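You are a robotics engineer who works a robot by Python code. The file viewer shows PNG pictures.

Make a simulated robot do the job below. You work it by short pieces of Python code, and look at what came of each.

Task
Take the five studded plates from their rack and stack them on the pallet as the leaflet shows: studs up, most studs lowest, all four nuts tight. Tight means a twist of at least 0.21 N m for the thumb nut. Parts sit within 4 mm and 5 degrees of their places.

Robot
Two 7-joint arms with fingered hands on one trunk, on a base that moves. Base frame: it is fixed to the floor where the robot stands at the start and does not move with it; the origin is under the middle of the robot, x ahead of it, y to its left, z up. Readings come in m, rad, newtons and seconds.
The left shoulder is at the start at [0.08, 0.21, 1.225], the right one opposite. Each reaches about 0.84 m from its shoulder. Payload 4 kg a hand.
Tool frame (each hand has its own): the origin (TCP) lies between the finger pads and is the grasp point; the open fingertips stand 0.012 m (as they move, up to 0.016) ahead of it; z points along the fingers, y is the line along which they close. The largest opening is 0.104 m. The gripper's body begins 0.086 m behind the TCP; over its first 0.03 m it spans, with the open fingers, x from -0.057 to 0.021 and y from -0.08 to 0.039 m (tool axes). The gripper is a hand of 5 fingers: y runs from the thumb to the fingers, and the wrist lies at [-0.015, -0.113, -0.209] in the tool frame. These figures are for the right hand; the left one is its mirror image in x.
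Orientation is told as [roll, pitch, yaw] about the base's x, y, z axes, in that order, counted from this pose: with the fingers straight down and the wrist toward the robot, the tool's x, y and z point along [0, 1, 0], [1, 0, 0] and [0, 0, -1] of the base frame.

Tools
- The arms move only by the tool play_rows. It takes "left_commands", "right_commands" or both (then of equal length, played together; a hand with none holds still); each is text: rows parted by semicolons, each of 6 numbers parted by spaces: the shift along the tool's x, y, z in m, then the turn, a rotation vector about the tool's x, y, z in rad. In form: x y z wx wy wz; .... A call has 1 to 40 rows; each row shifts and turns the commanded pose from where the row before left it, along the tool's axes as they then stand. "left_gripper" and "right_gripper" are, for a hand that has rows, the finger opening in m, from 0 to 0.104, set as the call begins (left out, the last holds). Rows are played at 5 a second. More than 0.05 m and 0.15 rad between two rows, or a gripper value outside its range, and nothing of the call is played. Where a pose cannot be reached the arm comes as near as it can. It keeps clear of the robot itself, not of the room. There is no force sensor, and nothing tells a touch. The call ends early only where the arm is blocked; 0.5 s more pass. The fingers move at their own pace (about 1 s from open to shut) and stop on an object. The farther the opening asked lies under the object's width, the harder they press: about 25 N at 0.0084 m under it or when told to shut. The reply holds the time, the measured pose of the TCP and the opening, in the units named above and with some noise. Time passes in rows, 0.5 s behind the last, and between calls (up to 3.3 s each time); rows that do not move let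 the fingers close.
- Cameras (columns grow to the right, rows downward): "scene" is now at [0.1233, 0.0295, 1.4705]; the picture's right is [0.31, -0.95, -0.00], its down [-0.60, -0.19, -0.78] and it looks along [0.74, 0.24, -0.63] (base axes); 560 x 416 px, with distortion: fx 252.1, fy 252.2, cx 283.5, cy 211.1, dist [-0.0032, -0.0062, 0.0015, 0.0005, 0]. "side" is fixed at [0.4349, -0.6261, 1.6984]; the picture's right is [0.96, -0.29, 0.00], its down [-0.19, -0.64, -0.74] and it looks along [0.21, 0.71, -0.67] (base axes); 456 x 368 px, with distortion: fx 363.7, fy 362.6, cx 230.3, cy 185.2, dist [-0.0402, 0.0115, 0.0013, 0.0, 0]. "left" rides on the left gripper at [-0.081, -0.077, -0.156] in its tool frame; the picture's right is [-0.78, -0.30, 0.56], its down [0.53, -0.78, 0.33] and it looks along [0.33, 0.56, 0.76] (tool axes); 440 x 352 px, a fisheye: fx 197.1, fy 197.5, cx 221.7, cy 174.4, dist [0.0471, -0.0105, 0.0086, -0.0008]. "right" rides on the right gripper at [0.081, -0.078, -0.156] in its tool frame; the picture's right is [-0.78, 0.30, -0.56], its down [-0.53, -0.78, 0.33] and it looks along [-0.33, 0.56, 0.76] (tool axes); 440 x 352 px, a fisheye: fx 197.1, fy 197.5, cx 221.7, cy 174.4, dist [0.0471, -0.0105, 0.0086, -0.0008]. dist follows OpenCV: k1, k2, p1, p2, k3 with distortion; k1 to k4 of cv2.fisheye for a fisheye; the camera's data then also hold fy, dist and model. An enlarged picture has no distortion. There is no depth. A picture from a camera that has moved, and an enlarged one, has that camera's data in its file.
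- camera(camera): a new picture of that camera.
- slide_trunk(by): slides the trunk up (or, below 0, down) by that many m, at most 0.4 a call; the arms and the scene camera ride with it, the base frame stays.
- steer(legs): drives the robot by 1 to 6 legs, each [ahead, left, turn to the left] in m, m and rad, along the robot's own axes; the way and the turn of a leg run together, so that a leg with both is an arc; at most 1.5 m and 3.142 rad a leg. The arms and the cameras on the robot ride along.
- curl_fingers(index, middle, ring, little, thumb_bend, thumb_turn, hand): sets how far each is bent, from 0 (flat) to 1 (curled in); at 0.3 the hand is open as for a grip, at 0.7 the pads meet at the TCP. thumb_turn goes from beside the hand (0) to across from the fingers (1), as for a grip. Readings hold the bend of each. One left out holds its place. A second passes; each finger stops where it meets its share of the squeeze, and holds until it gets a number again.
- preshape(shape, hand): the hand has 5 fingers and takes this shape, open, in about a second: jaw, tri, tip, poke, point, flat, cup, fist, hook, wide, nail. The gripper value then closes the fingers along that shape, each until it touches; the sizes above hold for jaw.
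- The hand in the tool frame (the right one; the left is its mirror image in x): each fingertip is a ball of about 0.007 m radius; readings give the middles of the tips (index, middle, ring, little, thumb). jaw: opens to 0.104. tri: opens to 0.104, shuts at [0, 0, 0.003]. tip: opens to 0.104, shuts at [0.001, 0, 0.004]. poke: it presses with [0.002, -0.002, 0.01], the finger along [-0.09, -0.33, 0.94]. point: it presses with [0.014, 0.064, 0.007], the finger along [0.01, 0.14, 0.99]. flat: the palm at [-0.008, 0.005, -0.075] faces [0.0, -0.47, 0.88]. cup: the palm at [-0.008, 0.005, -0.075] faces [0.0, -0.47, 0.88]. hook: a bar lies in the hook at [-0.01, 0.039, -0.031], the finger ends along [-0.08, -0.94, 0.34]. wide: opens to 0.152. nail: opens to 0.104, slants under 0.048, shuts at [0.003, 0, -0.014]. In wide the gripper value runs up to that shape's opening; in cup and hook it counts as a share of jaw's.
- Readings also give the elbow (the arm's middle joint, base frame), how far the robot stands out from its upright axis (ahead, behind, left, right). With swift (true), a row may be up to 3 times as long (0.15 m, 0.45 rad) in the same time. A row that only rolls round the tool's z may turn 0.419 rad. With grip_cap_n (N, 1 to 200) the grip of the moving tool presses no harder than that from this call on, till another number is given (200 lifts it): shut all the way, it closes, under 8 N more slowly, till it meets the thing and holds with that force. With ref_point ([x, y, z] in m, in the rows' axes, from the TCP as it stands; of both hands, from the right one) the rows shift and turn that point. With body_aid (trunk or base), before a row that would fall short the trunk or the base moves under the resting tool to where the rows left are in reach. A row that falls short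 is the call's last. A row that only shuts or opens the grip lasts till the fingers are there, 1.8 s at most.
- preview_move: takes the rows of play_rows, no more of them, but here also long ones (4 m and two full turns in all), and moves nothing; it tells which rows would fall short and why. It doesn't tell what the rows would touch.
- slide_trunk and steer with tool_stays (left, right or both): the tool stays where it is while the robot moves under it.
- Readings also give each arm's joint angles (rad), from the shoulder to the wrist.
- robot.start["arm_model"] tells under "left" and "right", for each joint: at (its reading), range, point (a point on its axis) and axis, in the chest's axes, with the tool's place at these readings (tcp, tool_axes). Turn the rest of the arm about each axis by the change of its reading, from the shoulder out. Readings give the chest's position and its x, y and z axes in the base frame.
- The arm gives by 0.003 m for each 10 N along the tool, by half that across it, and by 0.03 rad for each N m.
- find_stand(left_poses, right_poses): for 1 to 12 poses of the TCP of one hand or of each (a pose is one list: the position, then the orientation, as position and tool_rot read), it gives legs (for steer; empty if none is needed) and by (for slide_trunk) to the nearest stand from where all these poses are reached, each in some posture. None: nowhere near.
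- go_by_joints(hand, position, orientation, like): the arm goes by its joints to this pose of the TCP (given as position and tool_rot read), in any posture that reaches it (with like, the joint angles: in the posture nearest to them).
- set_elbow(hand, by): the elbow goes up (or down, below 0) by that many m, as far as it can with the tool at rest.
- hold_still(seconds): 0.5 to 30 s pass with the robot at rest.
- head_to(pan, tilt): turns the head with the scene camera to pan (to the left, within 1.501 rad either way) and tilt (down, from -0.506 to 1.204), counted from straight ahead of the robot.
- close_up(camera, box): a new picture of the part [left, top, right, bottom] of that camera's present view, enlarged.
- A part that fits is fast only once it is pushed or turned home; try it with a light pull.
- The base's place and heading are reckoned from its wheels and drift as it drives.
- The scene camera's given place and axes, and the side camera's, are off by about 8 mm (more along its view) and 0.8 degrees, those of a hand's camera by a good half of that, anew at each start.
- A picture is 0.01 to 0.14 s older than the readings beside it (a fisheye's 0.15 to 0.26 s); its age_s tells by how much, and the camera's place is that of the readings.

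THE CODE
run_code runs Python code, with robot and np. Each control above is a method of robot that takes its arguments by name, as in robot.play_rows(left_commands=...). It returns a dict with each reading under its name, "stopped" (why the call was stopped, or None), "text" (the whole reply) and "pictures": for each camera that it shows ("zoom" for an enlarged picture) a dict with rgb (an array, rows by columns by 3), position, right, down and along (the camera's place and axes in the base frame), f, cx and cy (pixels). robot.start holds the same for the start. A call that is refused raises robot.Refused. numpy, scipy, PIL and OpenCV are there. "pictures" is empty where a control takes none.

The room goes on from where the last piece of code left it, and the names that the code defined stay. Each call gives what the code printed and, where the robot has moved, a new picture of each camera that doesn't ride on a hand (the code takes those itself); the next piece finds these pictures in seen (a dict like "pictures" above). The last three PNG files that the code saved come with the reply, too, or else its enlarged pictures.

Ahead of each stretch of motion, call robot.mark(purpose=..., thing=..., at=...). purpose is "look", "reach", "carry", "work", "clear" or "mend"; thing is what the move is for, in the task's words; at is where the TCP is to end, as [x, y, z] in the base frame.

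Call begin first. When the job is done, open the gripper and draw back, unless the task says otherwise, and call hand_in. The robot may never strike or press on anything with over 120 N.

Request:
begin()

```text
The code runs in /workdir/runs/start0.
time_s: 0.0
left_position: [0.394, 0.3823, 1.2335]
left_tool_rot: [0.0, 0.001, 0.0]
left_grip_width: 0.1037
left_shape: jaw
left_bend: [0.3, 0.3, 0.3, 0.3, 0.3, 0.97]
left_fingertips: [[-0.0058, 0.0579, 0.0022], [0.0105, 0.0595, 0.0039], [0.0274, 0.0592, 0.0007], [0.0427, 0.0565, -0.0195], [-0.0005, -0.059, 0.0015]]
left_joint angles: [1.279, 1.503, -0.525, 1.768, 1.408, -2.012, 0.309]
left_elbow: [0.1535, 0.4982, 1.1894]
right_position: [0.5134, -0.4117, 1.1456]
right_tool_rot: [-0.001, 0.001, -0.001]
right_grip_width: 0.1037
right_shape: jaw
right_bend: [0.3, 0.3, 0.3, 0.3, 0.3, 0.97]
right_fingertips: [[0.0056, 0.0583, 0.003], [-0.0105, 0.0586, 0.0034], [-0.0282, 0.0595, -0.0001], [-0.0422, 0.0568, -0.0189], [0.0002, -0.0591, 0.0019]]
right_joint angles: [1.248, 1.48, -0.976, 1.531, 1.306, -1.524, 0.18]
right_elbow: [0.1577, -0.498, 1.1861]
trunk travel left (down, up): [-0.6, 0.24]
robot x, y, heading: [-0.0, 0.0012, -0.004]
stands out: [0.589, 0.27, 0.565, 0.56]
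chest position: [0.0023, -0.0003, 1.2242]
chest axes: [[1.0, 0.0, -0.0021], [0.0, 1.0, 0.0], [0.0021, 0.0, 1.0]]
head pan, tilt: [0.316, 0.675]
at 0 s; pictures: scene, side
```

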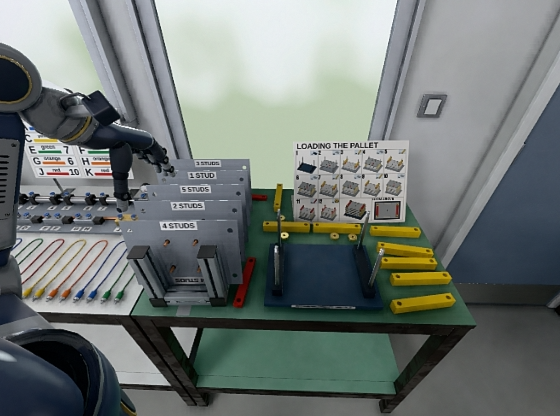

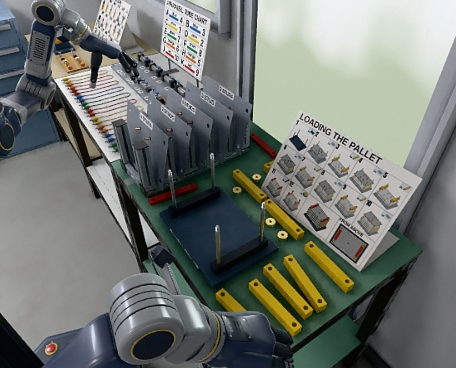

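```python
from PIL import Image
import cv2, json
def save(p,name,scale=1):
    im=Image.fromarray(p['rgb'] if isinstance(p,dict) else p)
    if scale!=1: im=im.resize((int(im.width*scale),int(im.height*scale)),Image.LANCZOS)
    im.save(name)
print(robot.start.keys())
r=robot.close_up(camera='scene',box=[288,135,413,228])
z=r['pictures']['zoom']; print(z['rgb'].shape, {k:v for k,v in z.items() if k!='rgb'})
save(z,'a.png',2)
r=robot.close_up(camera='side',box=[255,105,425,275])
save(r['pictures']['zoom'],'b.png',2)
print(r['text'])
print(robot.start['arm_model'])
```

```text
dict_keys(['stopped', 'text', 'time_s', 'left_position', 'left_tool_rot', 'left_grip_width', 'left_shape', 'left_bend', 'left_fingertips', 'left_joint angles', 'left_elbow', 'right_position', 'right_tool_rot', 'right_grip_width', 'right_shape', 'right_bend', 'right_fingertips', 'right_joint angles', 'right_elbow', 'trunk travel left (down, up)', 'robot x, y, heading', 'stands out', 'chest position', 'chest axes', 'head pan, tilt', 'pictures', 'arm_model'])
(414, 560, 3) {'position': array([0.1233, 0.0295, 1.4705]), 'right': array([ 3.111e-01, -9.504e-01, -7.000e-04]), 'down': array([-0.5956, -0.1944, -0.7794]), 'along': array([ 0.7406,  0.2429, -0.6266]), 'f': 1117.8, 'cx': -17.8, 'cy': 338.5, 'age_s': 0.047}
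2.16 times; it has an f, cx and cy of its own
{'left': {'at': [1.2788, 1.50343, -0.52517, 1.76784, 1.40935, -2.01202, 0.30892], 'range': [[-1.8675, 1.8675], [-1.15192, 2.16421], [-2.56563, 2.56563], [0.03491, 2.56563], [-2.86234, 2.86234], [-2.00713, 2.00713], [-3.00197, 3.00197]], 'point': [[0.0773, 0.21, 0.0703], [0.0775, 0.21, 0.0003], [0.1033, 0.296, -0.0058], [0.1538, 0.4985, -0.0371], [0.1874, 0.4538, 0.0435], [0.275, 0.3979, 0.2191], [0.3172, 0.3979, 0.1632]], 'axis': [[-0.0021, 0.0, 1.0], [0.9577, -0.2879, 0.002], [-0.2873, -0.9555, 0.0667], [0.8199, -0.2814, -0.4986], [-0.4293, 0.2739, -0.8606], [-0.242, -0.9529, -0.1826], [-0.6034, 0.0004, 0.7974]], 'slides': [False, False, False, False, False, False, False], 'tcp': [0.3889, 0.3828, 0.0101], 'tool_axes': [[-0.0005, 1.0, -0.0009], [1.0, 0.0005, 0.002], [0.002, -0.0009, -1.0]]}, 'right': {'at': [1.24808, 1.47986, -0.97599, 1.53118, 1.30638, -1.52315, 0.17942], 'range': [[-1.8675, 1.8675], [-1.15192, 2.16421], [-2.56563, 2.56563], [0.03491, 2.56563], [-2.86234, 2.86234], [-2.00713, 2.00713], [-3.00197, 3.00197]], 'point': [[0.0773, -0.21, 0.0703], [0.0775, -0.21, 0.0003], [0.1059, -0.295, -0.0079], [0.1563, -0.4976, -0.038], [0.2286, -0.4616, 0.0176], [0.3943, -0.4255, 0.1309], [0.4366, -0.4255, 0.0751]], 'axis': [[0.0021, 0.0, -1.0], [-0.9484, -0.3172, -0.002], [0.316, -0.9445, -0.0902], [-0.5092, -0.2491, 0.8238], [0.8124, 0.1769, 0.5556], [0.1411, -0.9842, 0.107], [0.6038, -0.0001, -0.7971]], 'slides': [False, False, False, False, False, False, False], 'tcp': [0.5083, -0.4104, -0.078], 'tool_axes': [[0.0011, 1.0, 0.0008], [1.0, -0.0011, 0.0025], [0.0025, 0.0008, -1.0]]}}
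at 0 s; pictures: a.png, b.png
```

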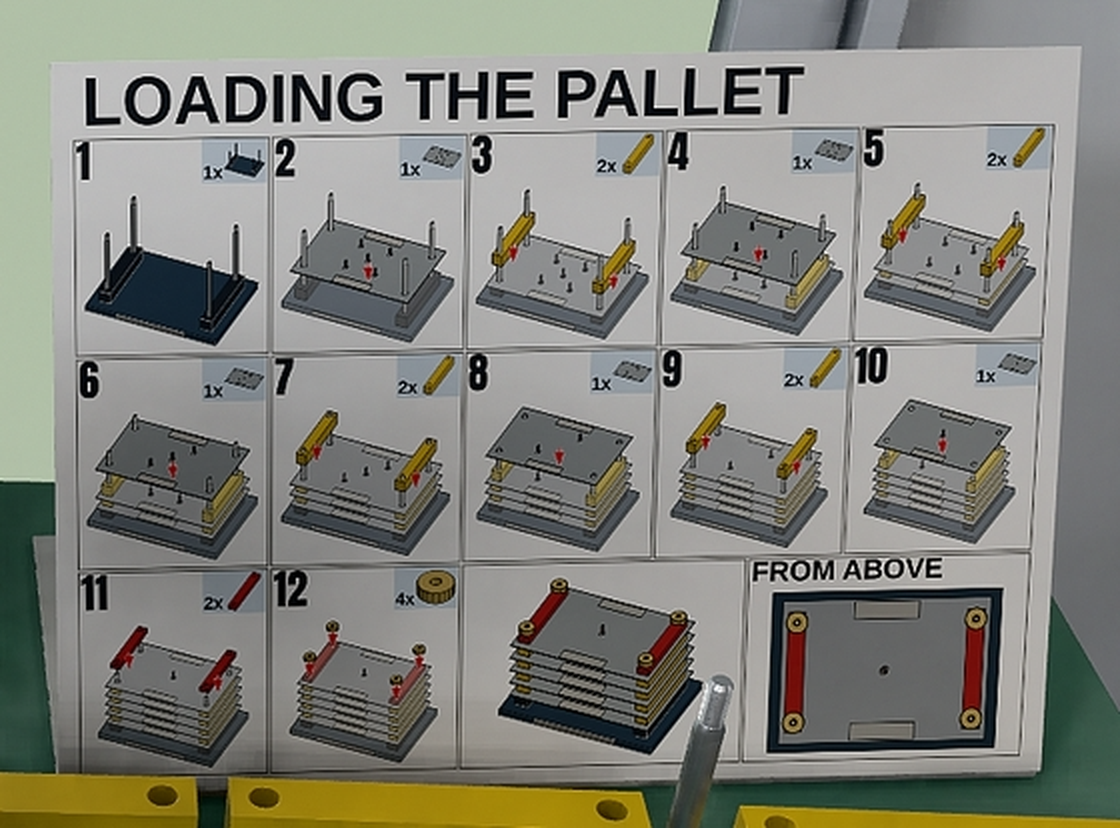

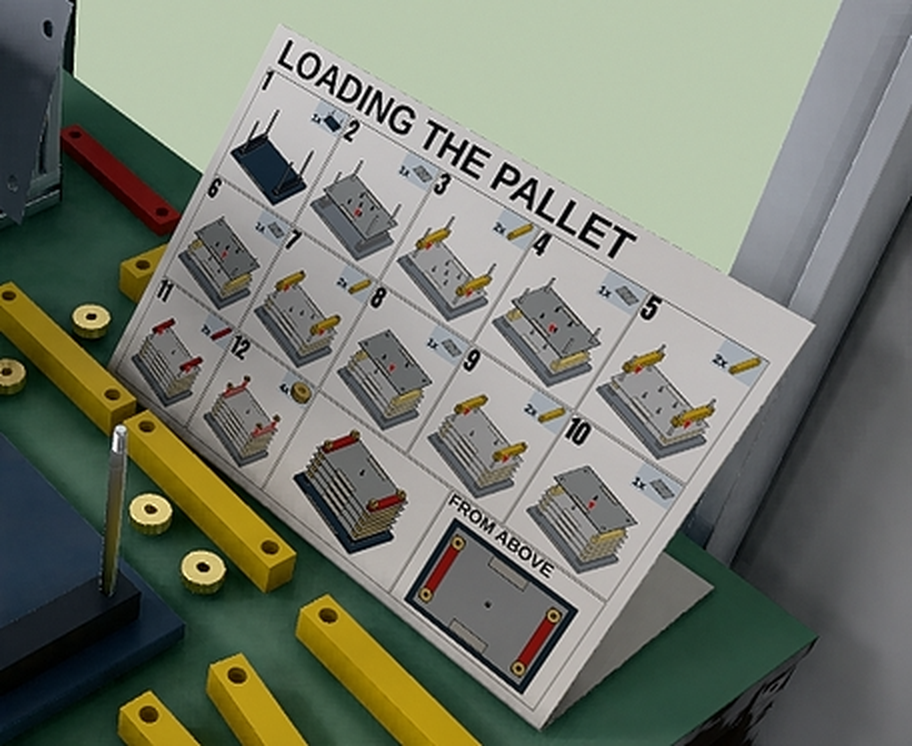

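```python
def cu(cam,box,name=None,scale=2):
    r=robot.close_up(camera=cam,box=box)
    z=r['pictures']['zoom']
    if name: save(z,name,scale)
    return z
zs1=cu('scene',[115,150,275,320],'a.png')
zs2=cu('scene',[255,175,470,325],'b.png')
zs3=cu('side',[105,70,260,210],'c.png')
for z in (zs1,zs2,zs3): print(z['rgb'].shape,z['f'],z['cx'],z['cy'])
```

```text
(414, 560, 3) 611.2 495.4 149.2
(414, 560, 3) 654.7 74.0 105.9
(373, 456, 3) 956.4 355.0 306.8
at 0 s; pictures: a.png, b.png, c.png
```

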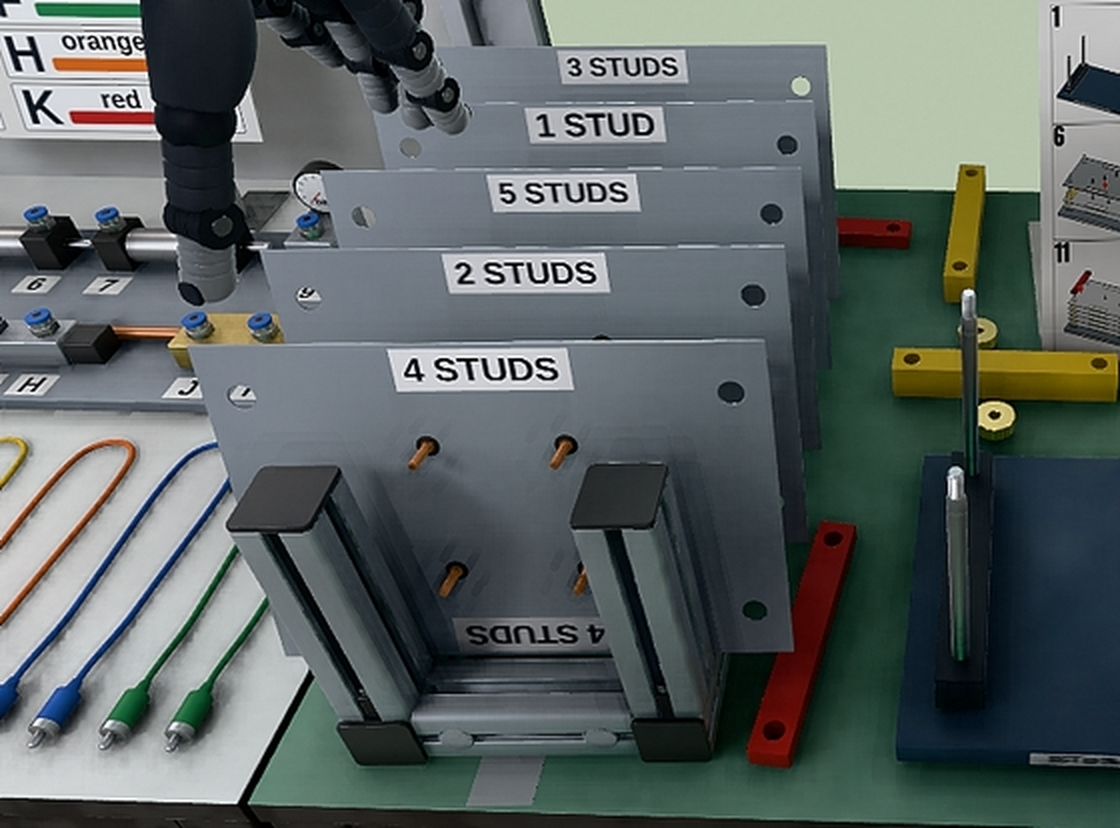

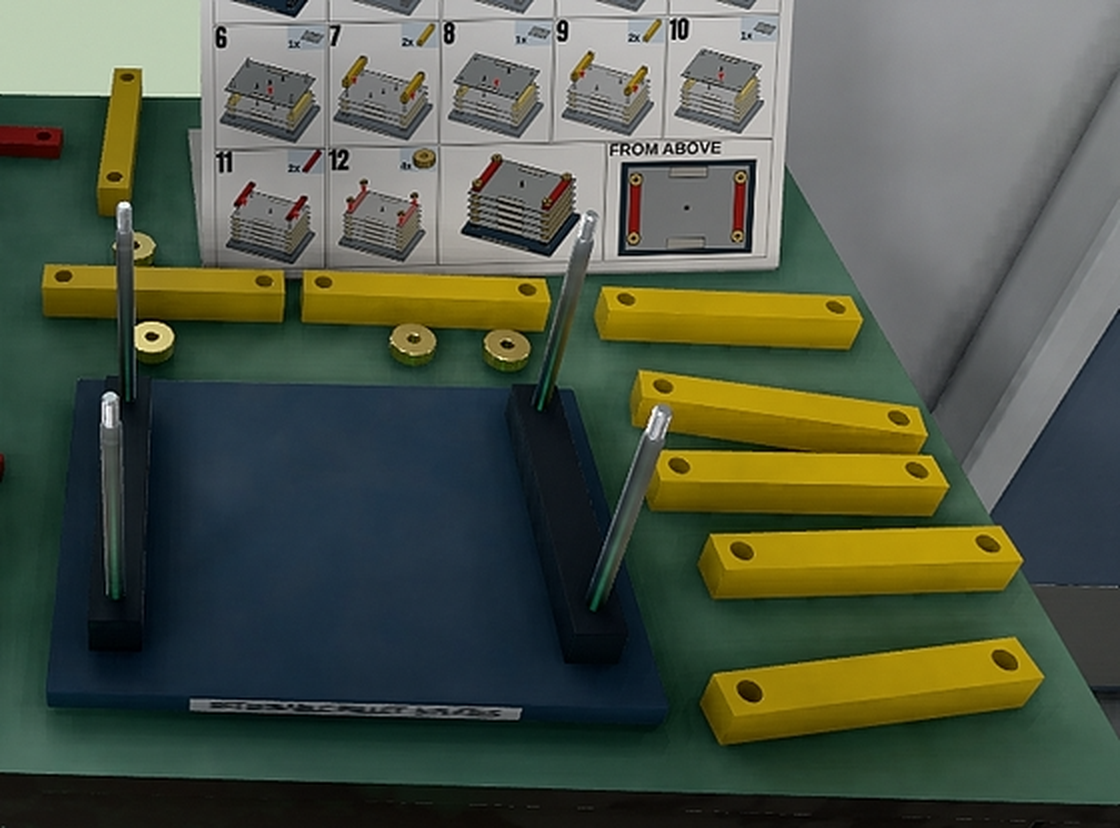

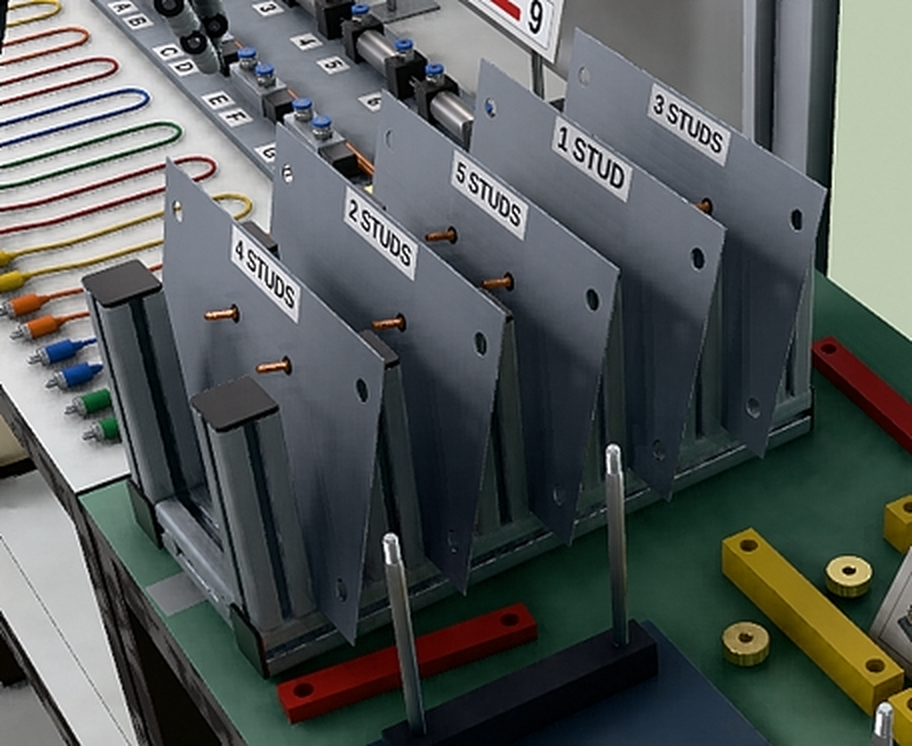

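```python
import time
t0=time.time()
z=cu('scene',[260,210,353,279]); print(time.time()-t0, z['rgb'].shape,z['f'],z['cx'],z['cy'])
z=cu('scene',[260,210,300,240]); print(time.time()-t0, z['rgb'].shape,z['f'],z['cx'],z['cy'])
z=cu('side',[160,150,236,211]); print(time.time()-t0, z['rgb'].shape,z['f'],z['cx'],z['cy'])
for k,v in robot.start['pictures'].items(): print(k,{a:b for a,b in v.items() if a!='rgb'})
for c in ('left','right'):
    r=robot.camera(camera=c); p=r['pictures'][c]; print(c,{a:b for a,b in p.items() if a!='rgb'}); save(p,c+'.png',2)
```

```text
1.3379733562469482 (414, 560, 3) 1512.5 142.0 6.6
2.242377996444702 (414, 560, 3) 3477.4 328.2 15.2
3.130647659301758 (373, 456, 3) 2178.2 421.9 214.5
scene {'position': array([0.1233, 0.0295, 1.4705]), 'right': array([ 3.111e-01, -9.504e-01, -7.000e-04]), 'down': array([-0.5956, -0.1944, -0.7794]), 'along': array([ 0.7406,  0.2429, -0.6266]), 'f': 252.1, 'cx': 283.5, 'cy': 211.1, 'fy': 252.2, 'dist': array([-0.0032, -0.0062,  0.0015,  0.0005,  0.    ]), 'model': 'radial', 'age_s': 0.047}
right {'position': array([ 0.4362, -0.3283,  1.3006]), 'right': array([ 0.2944, -0.7772,  0.556 ]), 'down': array([-0.7789, -0.5322, -0.3316]), 'along': array([ 0.5537, -0.3355, -0.7621]), 'f': 197.1, 'cx': 221.7, 'cy': 174.4, 'fy': 197.5, 'dist': array([ 0.0471, -0.0105,  0.0086, -0.0008]), 'model': 'fisheye', 'age_s': 0.221}
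left {'position': array([0.3161, 0.3018, 1.3879]), 'right': array([-0.2973, -0.7766, -0.5554]), 'down': array([-0.7769,  0.535 , -0.3321]), 'along': array([ 0.555 ,  0.3327, -0.7624]), 'f': 197.1, 'cx': 221.7, 'cy': 174.4, 'fy': 197.5, 'dist': array([ 0.0471, -0.0105,  0.0086, -0.0008]), 'model': 'fisheye', 'age_s': 0.19}
side {'position': array([ 0.4349, -0.6261,  1.6984]), 'right': array([ 0.9573, -0.2892,  0.    ]), 'down': array([-0.1939, -0.6419, -0.7418]), 'along': array([ 0.2146,  0.7101, -0.6706]), 'f': 363.7, 'cx': 230.3, 'cy': 185.2, 'fy': 362.6, 'dist': array([-0.0402,  0.0115,  0.0013,  0.    ,  0.    ]), 'model': 'radial', 'age_s': 0.105}
left {'position': array([0.3161, 0.3018, 1.3879]), 'right': array([-0.2973, -0.7766, -0.5554]), 'down': array([-0.7769,  0.535 , -0.3321]), 'along': array([ 0.555 ,  0.3327, -0.7624]), 'f': 197.1, 'cx': 221.7, 'cy': 174.4, 'fy': 197.5, 'dist': array([ 0.0471, -0.0105,  0.0086, -0.0008]), 'model': 'fisheye', 'age_s': 0.19}
right {'position': array([ 0.4362, -0.3283,  1.3006]), 'right': array([ 0.2944, -0.7772,  0.556 ]), 'down': array([-0.7789, -0.5322, -0.3316]), 'along': array([ 0.5537, -0.3355, -0.7621]), 'f': 197.1, 'cx': 221.7, 'cy': 174.4, 'fy': 197.5, 'dist': array([ 0.0471, -0.0105,  0.0086, -0.0008]), 'model': 'fisheye', 'age_s': 0.221}
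at 0 s; pictures: left.png, right.png
```

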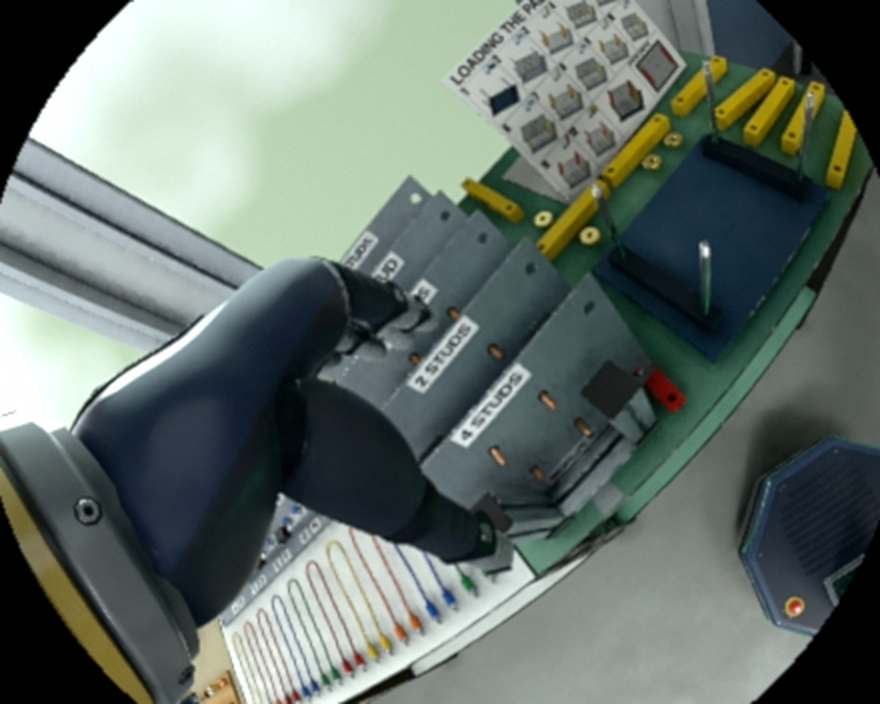

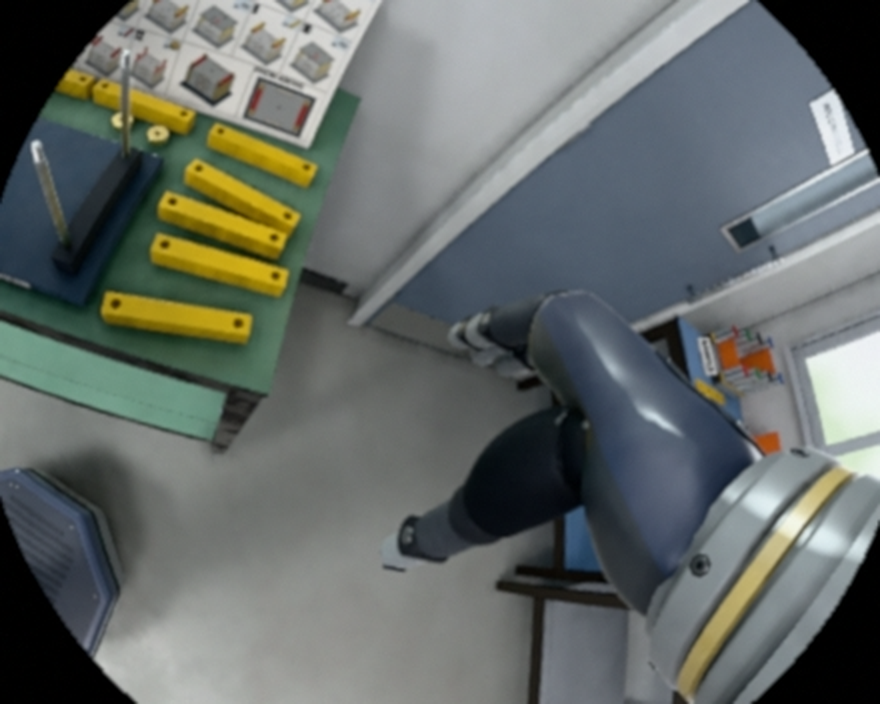

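```python
lib = r'''
import numpy as np, cv2
from PIL import Image, ImageDraw
from scipy.spatial.transform import Rotation as Rot
from scipy.optimize import least_squares
def save(p,name,scale=1):
    im=Image.fromarray(p['rgb'] if isinstance(p,dict) else p)
    if scale!=1: im=im.resize((int(im.width*scale),int(im.height*scale)),Image.LANCZOS)
    im.save(name)
def camR(p): return np.array([p['right'],p['down'],p['along']],float).T   # cam->base
def ray(p,uv):
    uv=np.array(uv,float).reshape(-1,2)
    f=p['f']; fy=p.get('fy',f)
    K=np.array([[f,0,p['cx']],[0,fy,p['cy']],[0,0,1.]])
    if p.get('model')=='fisheye':
        n=cv2.fisheye.undistortPoints(uv.reshape(-1,1,2),K,np.array(p['dist'],float)).reshape(-1,2)
    elif p.get('model')=='radial':
        n=cv2.undistortPoints(uv.reshape(-1,1,2),K,np.array(p['dist'],float)).reshape(-1,2)
    else:
        n=(uv-[p['cx'],p['cy']])/[f,fy]
    d=np.c_[n,np.ones(len(n))]@camR(p).T
    d/=np.linalg.norm(d,axis=1,keepdims=True)
    return d[0] if len(d)==1 else d
def proj(p,X):
    X=np.array(X,float); one=X.ndim==1; X=X.reshape(-1,3)
    c=(X-np.array(p['position']))@camR(p)
    f=p['f']; fy=p.get('fy',f)
    if p.get('model')=='fisheye':
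        r=np.hypot(c[:,0],c[:,1]); th=np.arctan2(r,c[:,2]); k=p['dist']
        td=th*(1+k[0]*th**2+k[1]*th**4+k[2]*th**6+k[3]*th**8)
        n=c[:,:2]/np.maximum(r,1e-12)[:,None]*td[:,None]
    else:
        n=c[:,:2]/c[:,2:3]
        if p.get('model')=='radial':
            k1,k2,p1,p2,k3=p['dist']; x,y=n.T; r2=x*x+y*y; s=1+k1*r2+k2*r2**2+k3*r2**3
            n=np.c_[x*s+2*p1*x*y+p2*(r2+2*x*x), y*s+p1*(r2+2*y*y)+2*p2*x*y]
    uv=n*[f,fy]+[p['cx'],p['cy']]
    return uv[0] if one else uv
def hit(p,uv,z):
    d=ray(p,uv); o=np.array(p['position'])
    if d.ndim==1: return o+d*(z-o[2])/d[2]
    return o+d*((z-o[2])/d[:,2])[:,None]
def tri(*obs):
    A=np.zeros((3,3)); b=np.zeros(3); L=[]
    for p,uv in obs:
        d=ray(p,uv); o=np.array(p['position']); M=np.eye(3)-np.outer(d,d); A+=M; b+=M@o; L.append((M,o))
    X=np.linalg.solve(A,b)
    return X,[float(np.linalg.norm(M@(X-o))) for M,o in L]
def crop(p,box,scale=1):
    l,t,r,b=[int(round(v)) for v in box]
    H,W=p['rgb'].shape[:2]
    M=np.array([[scale,0,(-l+0.5)*scale-0.5],[0,scale,(-t+0.5)*scale-0.5]],float)
    im=cv2.warpAffine(p['rgb'],M,(int((r-l)*scale),int((b-t)*scale)),flags=cv2.INTER_CUBIC)
    q=dict(p); q['rgb']=im; q['f']=p['f']*scale
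    if 'fy' in p: q['fy']=p['fy']*scale
    q['cx']=p['cx']*scale+M[0,2]; q['cy']=p['cy']*scale+M[1,2]
    return q
'''
open('/workdir/lib0.py','w').write(lib); exec(lib)
def mosaic(cam,box,zoom=6):
    base=robot.camera(camera=cam)['pictures'][cam]
    H,W=base['rgb'].shape[:2]
    tw,th=W/zoom,H/zoom
    l,t,r,b=box
    nx=max(1,int(np.ceil((r-l-tw)/(tw*0.9)))+1); ny=max(1,int(np.ceil((b-t-th)/(th*0.9)))+1)
    xs=np.linspace(l,max(l,r-tw),nx); ys=np.linspace(t,max(t,b-th),ny)
    f=base['f']*zoom
    OW,OH=int((r-l)*zoom),int((b-t)*zoom)
    out=dict(position=base['position'],right=base['right'],down=base['down'],along=base['along'],f=f,cx=(base['cx']-l)*zoom,cy=(base['cy']-t)*zoom)
    acc=np.zeros((OH,OW,3)); wt=np.zeros((OH,OW))
    for y in ys:
        for x in xs:
            z=robot.close_up(camera=cam,box=[float(x),float(y),float(min(W,x+tw)),float(min(H,y+th))])['pictures']['zoom']
            Kz=np.array([[z['f'],0,z['cx']],[0,z['f'],z['cy']],[0,0,1]]); Ko=np.array([[f,0,out['cx']],[0,f,out['cy']],[0,0,1]])
            Hm=Ko@np.linalg.inv(camR(out))@camR(z)@np.linalg.inv(Kz)
            h,w=z['rgb'].shape[:2]
            wx=np.minimum(np.arange(w),np.arange(w)[::-1]).astype(float); wy=np.minimum(np.arange(h),np.arange(h)[::-1]).astype(float)
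            wm=np.clip(np.minimum(wx[None],wy[:,None])-2,0,25)**2
            ww=cv2.warpPerspective(wm,Hm,(OW,OH))
            acc+=cv2.warpPerspective(z['rgb'].astype(np.float32),Hm,(OW,OH),flags=cv2.INTER_CUBIC)*ww[...,None]; wt+=ww
    out['rgb']=np.clip(acc/np.maximum(wt,1e-6)[...,None],0,255).astype(np.uint8)
    return out
t0=time.time()
S0=mosaic('scene',[115,150,480,335])
D0=mosaic('side',[105,70,425,345])
print(time.time()-t0,S0['rgb'].shape,D0['rgb'].shape)
save(S0,'a.png'); save(D0,'b.png')
```

```text
64.20075798034668 (1110, 2190, 3) (1650, 1920, 3)
at 0 s; pictures: b.png
```

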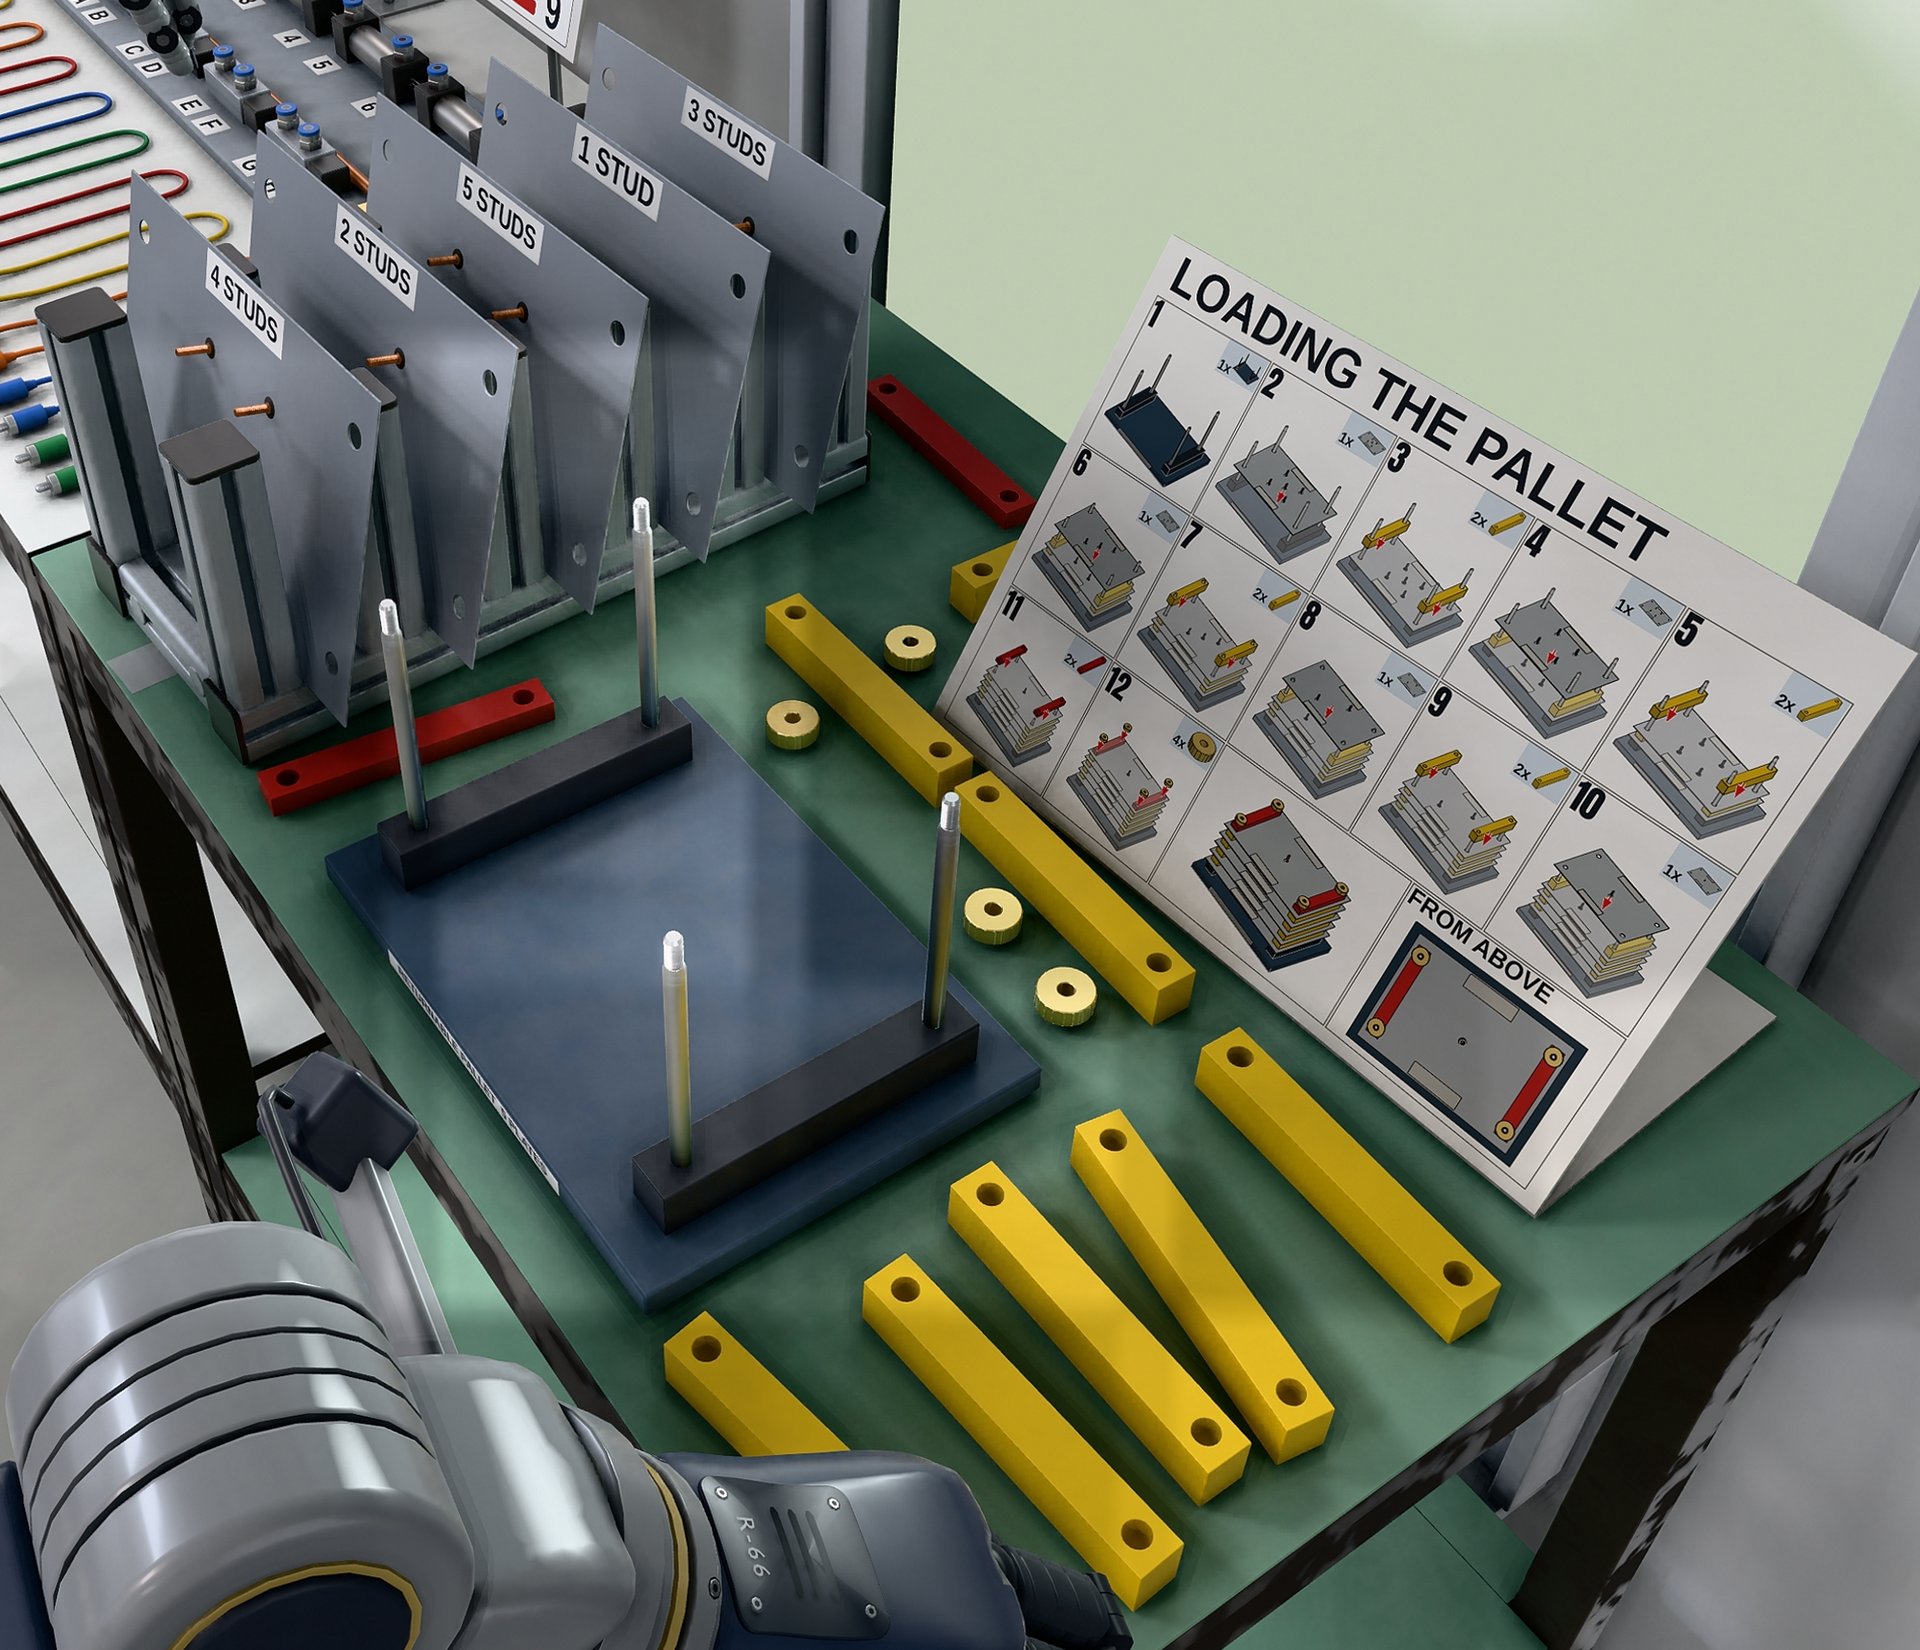

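View /workdir/runs/start0/a.png

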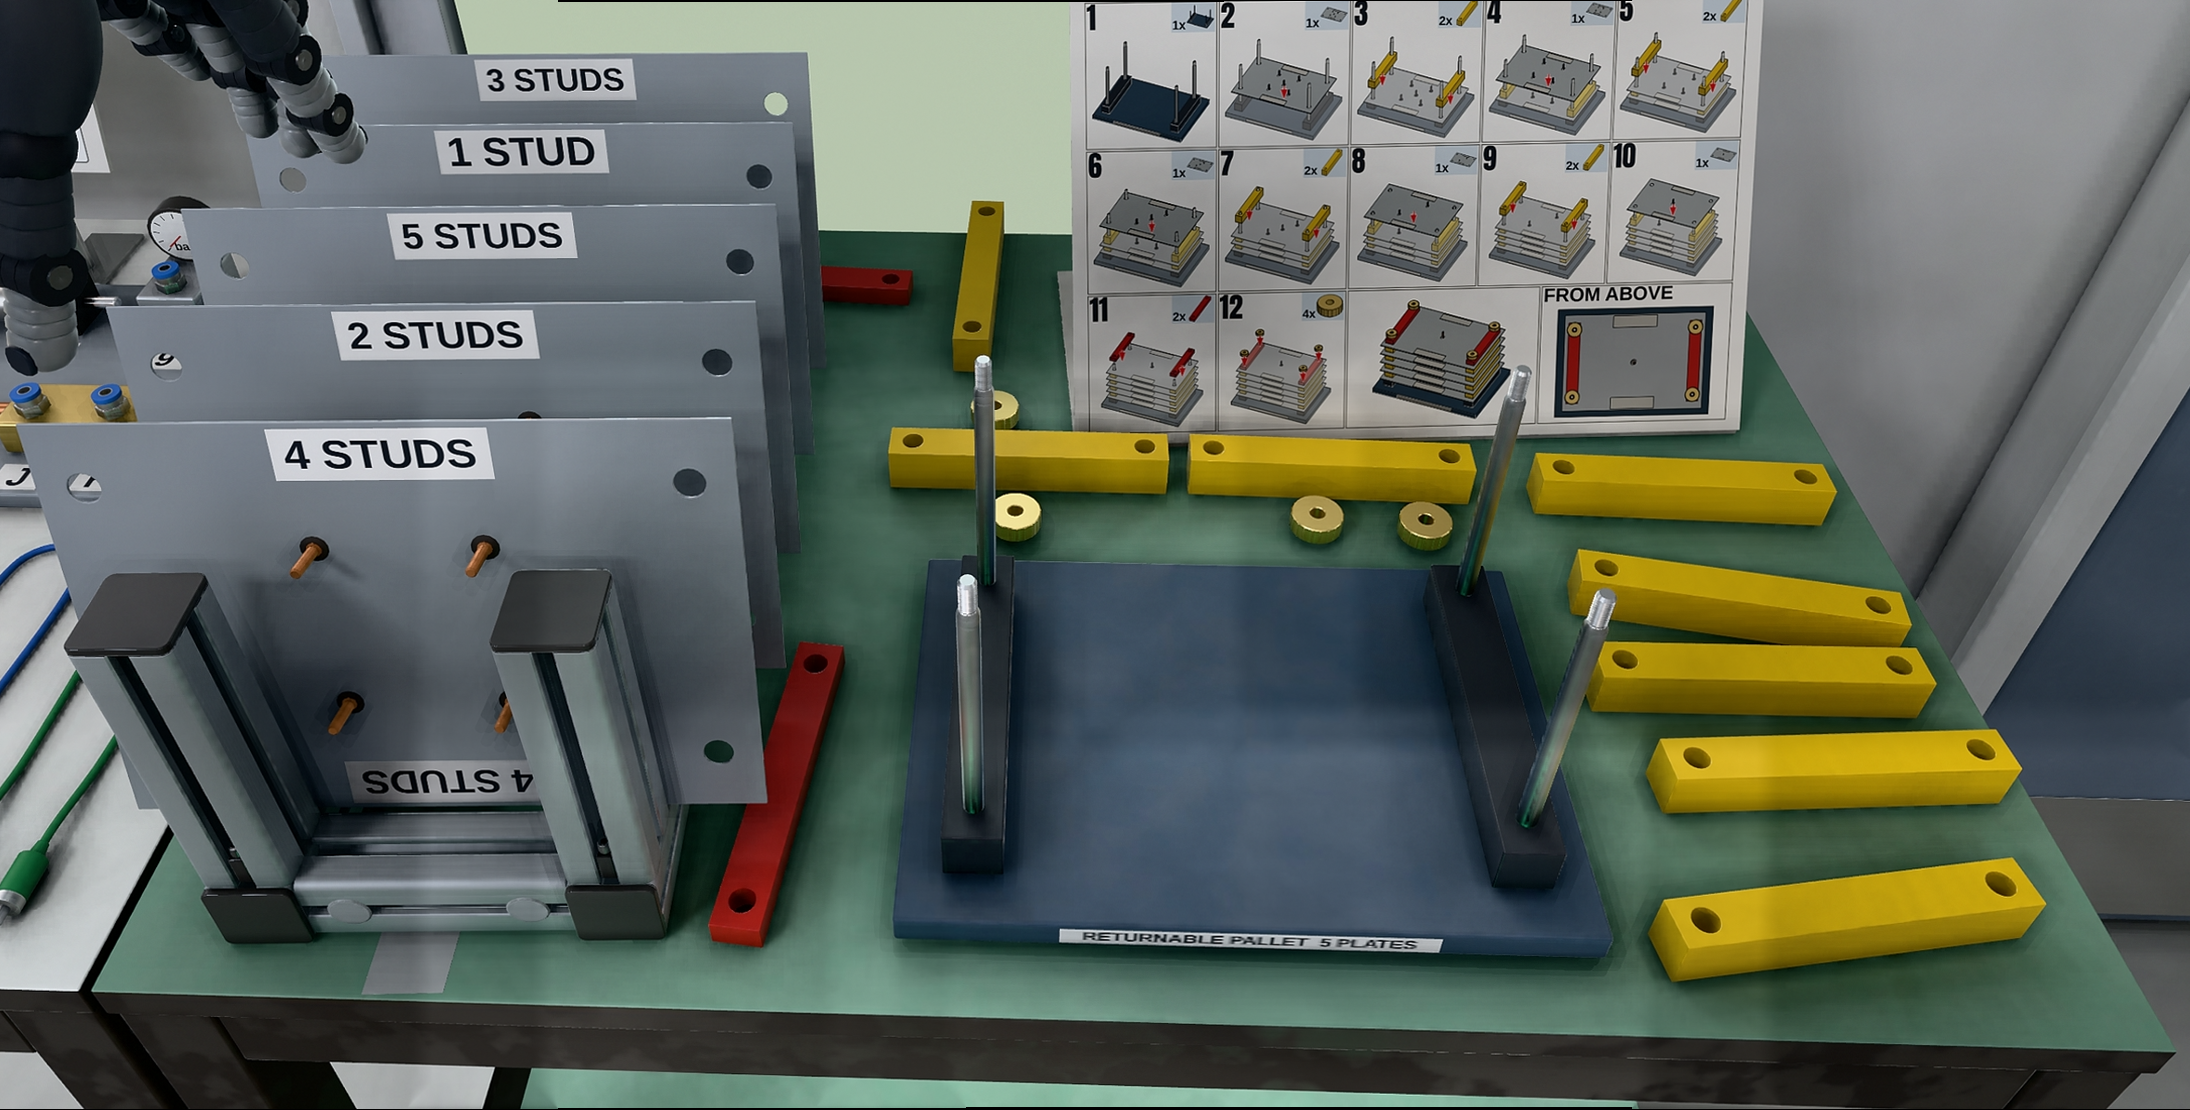

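```python
P={
'rNL':((967,578),(388,602)),'rFL':((983,358),(641,500)),'rNR':((1604,593),(673,934)),'rFR':((1522,368),(951,795)),
'p4TR':((689,483),(355,436)),'p4TL':((84,487),(145,231)),'p4BR':((718,751),(331,663)),
'p4cTR':((731,418),(380,402)),'p4cBR':((767,802),(345,727)),'p4cTL':((18,425),(134,170)),
'p2TR':((716,362),(490,382)),'p2TL':((166,366),(269,188)),'p5TR':((740,261),(617,333)),'p5TL':((234,265),(387,149)),
'p1TR':((759,176),(738,286)),'p1TL':((292,179),(501,112)),'p3TR':((776,103),(851,241)),
'Y1a':((912,440),(795,612)),'Y1b':((1144,446),(939,749)),'Y2a':((1212,447),(987,793)),'Y2b':((1449,456),(1159,962)),
'Y3a':((1563,467),(1239,1056)),'Y3b':((1805,476),(1458,1272)),'Y4a':((1606,568),(1112,1139)),'Y4b':((1878,605),(1291,1391)),
'Y5a':((1625,659),(989,1193)),'Y5b':((1899,665),(1205,1431)),'Y6a':((1696,757),(905,1289)),'Y6b':((1980,749),(1136,1534)),
'Y7a':((1705,920),(706,1348)),'Y0a':((971,326),(982,570)),'R1a':((741,901),(287,778)),'R1b':((815,663),(523,697)),'R2b':((890,279),(1009,496)),
'N1':((1015,511),(793,717)),'N3':((1317,513),(993,908)),'N4':((1425,519),(1066,989))}
for k,(a,b) in P.items():
    X,e=tri((S0,a),(D0,b)); print(k,X.round(4),np.round(e,4))
zl=cu('left',[230,20,420,210],'a.png'); zr=cu('right',[5,15,175,185],'b.png')
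for z in (zl,zr): print({a:b for a,b in z.items() if a!='rgb'},z['rgb'].shape)
```

```text
rNL [0.4981 0.1706 1.0469] [0.0013 0.0013]
rFL [0.6297 0.2098 1.047 ] [0.0029 0.0029]
rNR [ 0.5718 -0.0615  1.0414] [0.0017 0.0017]
rFR [ 0.7043 -0.0227  1.0425] [0.0031 0.0031]
p4TR [0.5032 0.2898 1.058 ] [0.0019 0.0019]
p4TL [0.4209 0.5088 1.0658] [0.0022 0.0022]
p4BR [0.4729 0.2791 0.9255] [0. 0.]
p4cTR [0.5163 0.2744 1.0858] [0.0021 0.0021]
p4cBR [0.4736 0.2592 0.8962] [0. 0.]
p4cTL [0.4216 0.5285 1.0927] [0.0028 0.0028]
p2TR [0.5773 0.3156 1.0582] [0.0028 0.0028]
p2TL [0.4937 0.535  1.0657] [0.0034 0.0034]
p5TR [0.6512 0.3404 1.0583] [0.0032 0.0032]
p5TL [0.5669 0.5615 1.0649] [0.004 0.004]
p1TR [0.7262 0.3665 1.0577] [0.0039 0.0039]
p1TL [0.6416 0.589  1.0636] [0.0045 0.0045]
p3TR [0.8    0.3915 1.0582] [0.0046 0.0046]
Y1a [0.738  0.293  0.8826] [0.0024 0.0024]
Y1b [0.7784 0.1631 0.88  ] [0.0027 0.0027]
Y2a [0.7915 0.1253 0.8786] [0.0027 0.0027]
Y2b [ 0.83   -0.0078  0.8763] [0.0031 0.0031]
Y3a [ 0.842  -0.0717  0.8755] [0.0032 0.0032]
Y3b [ 0.8807 -0.2055  0.8734] [0.0037 0.0037]
Y4a [ 0.7656 -0.0973  0.8748] [0.0027 0.0027]
Y4b [ 0.7857 -0.2349  0.8722] [0.0032 0.0032]
Y5a [ 0.7015 -0.108   0.875 ] [0.002 0.002]
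Y5b [ 0.744  -0.2406  0.8722] [0.0027 0.0027]
Y6a [ 0.6499 -0.1416  0.8729] [0.0012 0.0012]
Y6b [ 0.6997 -0.2719  0.8711] [0.0019 0.0019]
Y7a [ 0.5601 -0.1435  0.8727] [0.0006 0.0006]
Y0a [0.8558 0.2979 0.8814] [0.0033 0.0033]
R1a [0.4389 0.2581 0.8695] [0.0007 0.0007]
R1b [0.5744 0.2832 0.8695] [0.0009 0.0009]
R2b [0.9044 0.3744 0.8695] [0.004 0.004]
N1 [0.7141 0.2218 0.8689] [0.0027 0.0027]
N3 [0.7694 0.0584 0.8656] [0.0028 0.0028]
N4 [ 0.7849 -0.0009  0.8642] [0.0027 0.0027]
{'position': array([0.3161, 0.3018, 1.3879]), 'right': array([-0.2973, -0.7766, -0.5554]), 'down': array([-0.7769,  0.535 , -0.3321]), 'along': array([ 0.555 ,  0.3327, -0.7624]), 'f': 182.7, 'cx': 47.9, 'cy': 391.7, 'age_s': 0.19} (440, 440, 3)
{'position': array([ 0.4362, -0.3283,  1.3006]), 'right': array([ 0.2944, -0.7772,  0.556 ]), 'down': array([-0.7789, -0.5322, -0.3316]), 'along': array([ 0.5537, -0.3355, -0.7621]), 'f': 197.4, 'cx': 423.1, 'cy': 423.1, 'age_s': 0.221} (440, 440, 3)
at 0 s; pictures: a.png, b.png
```

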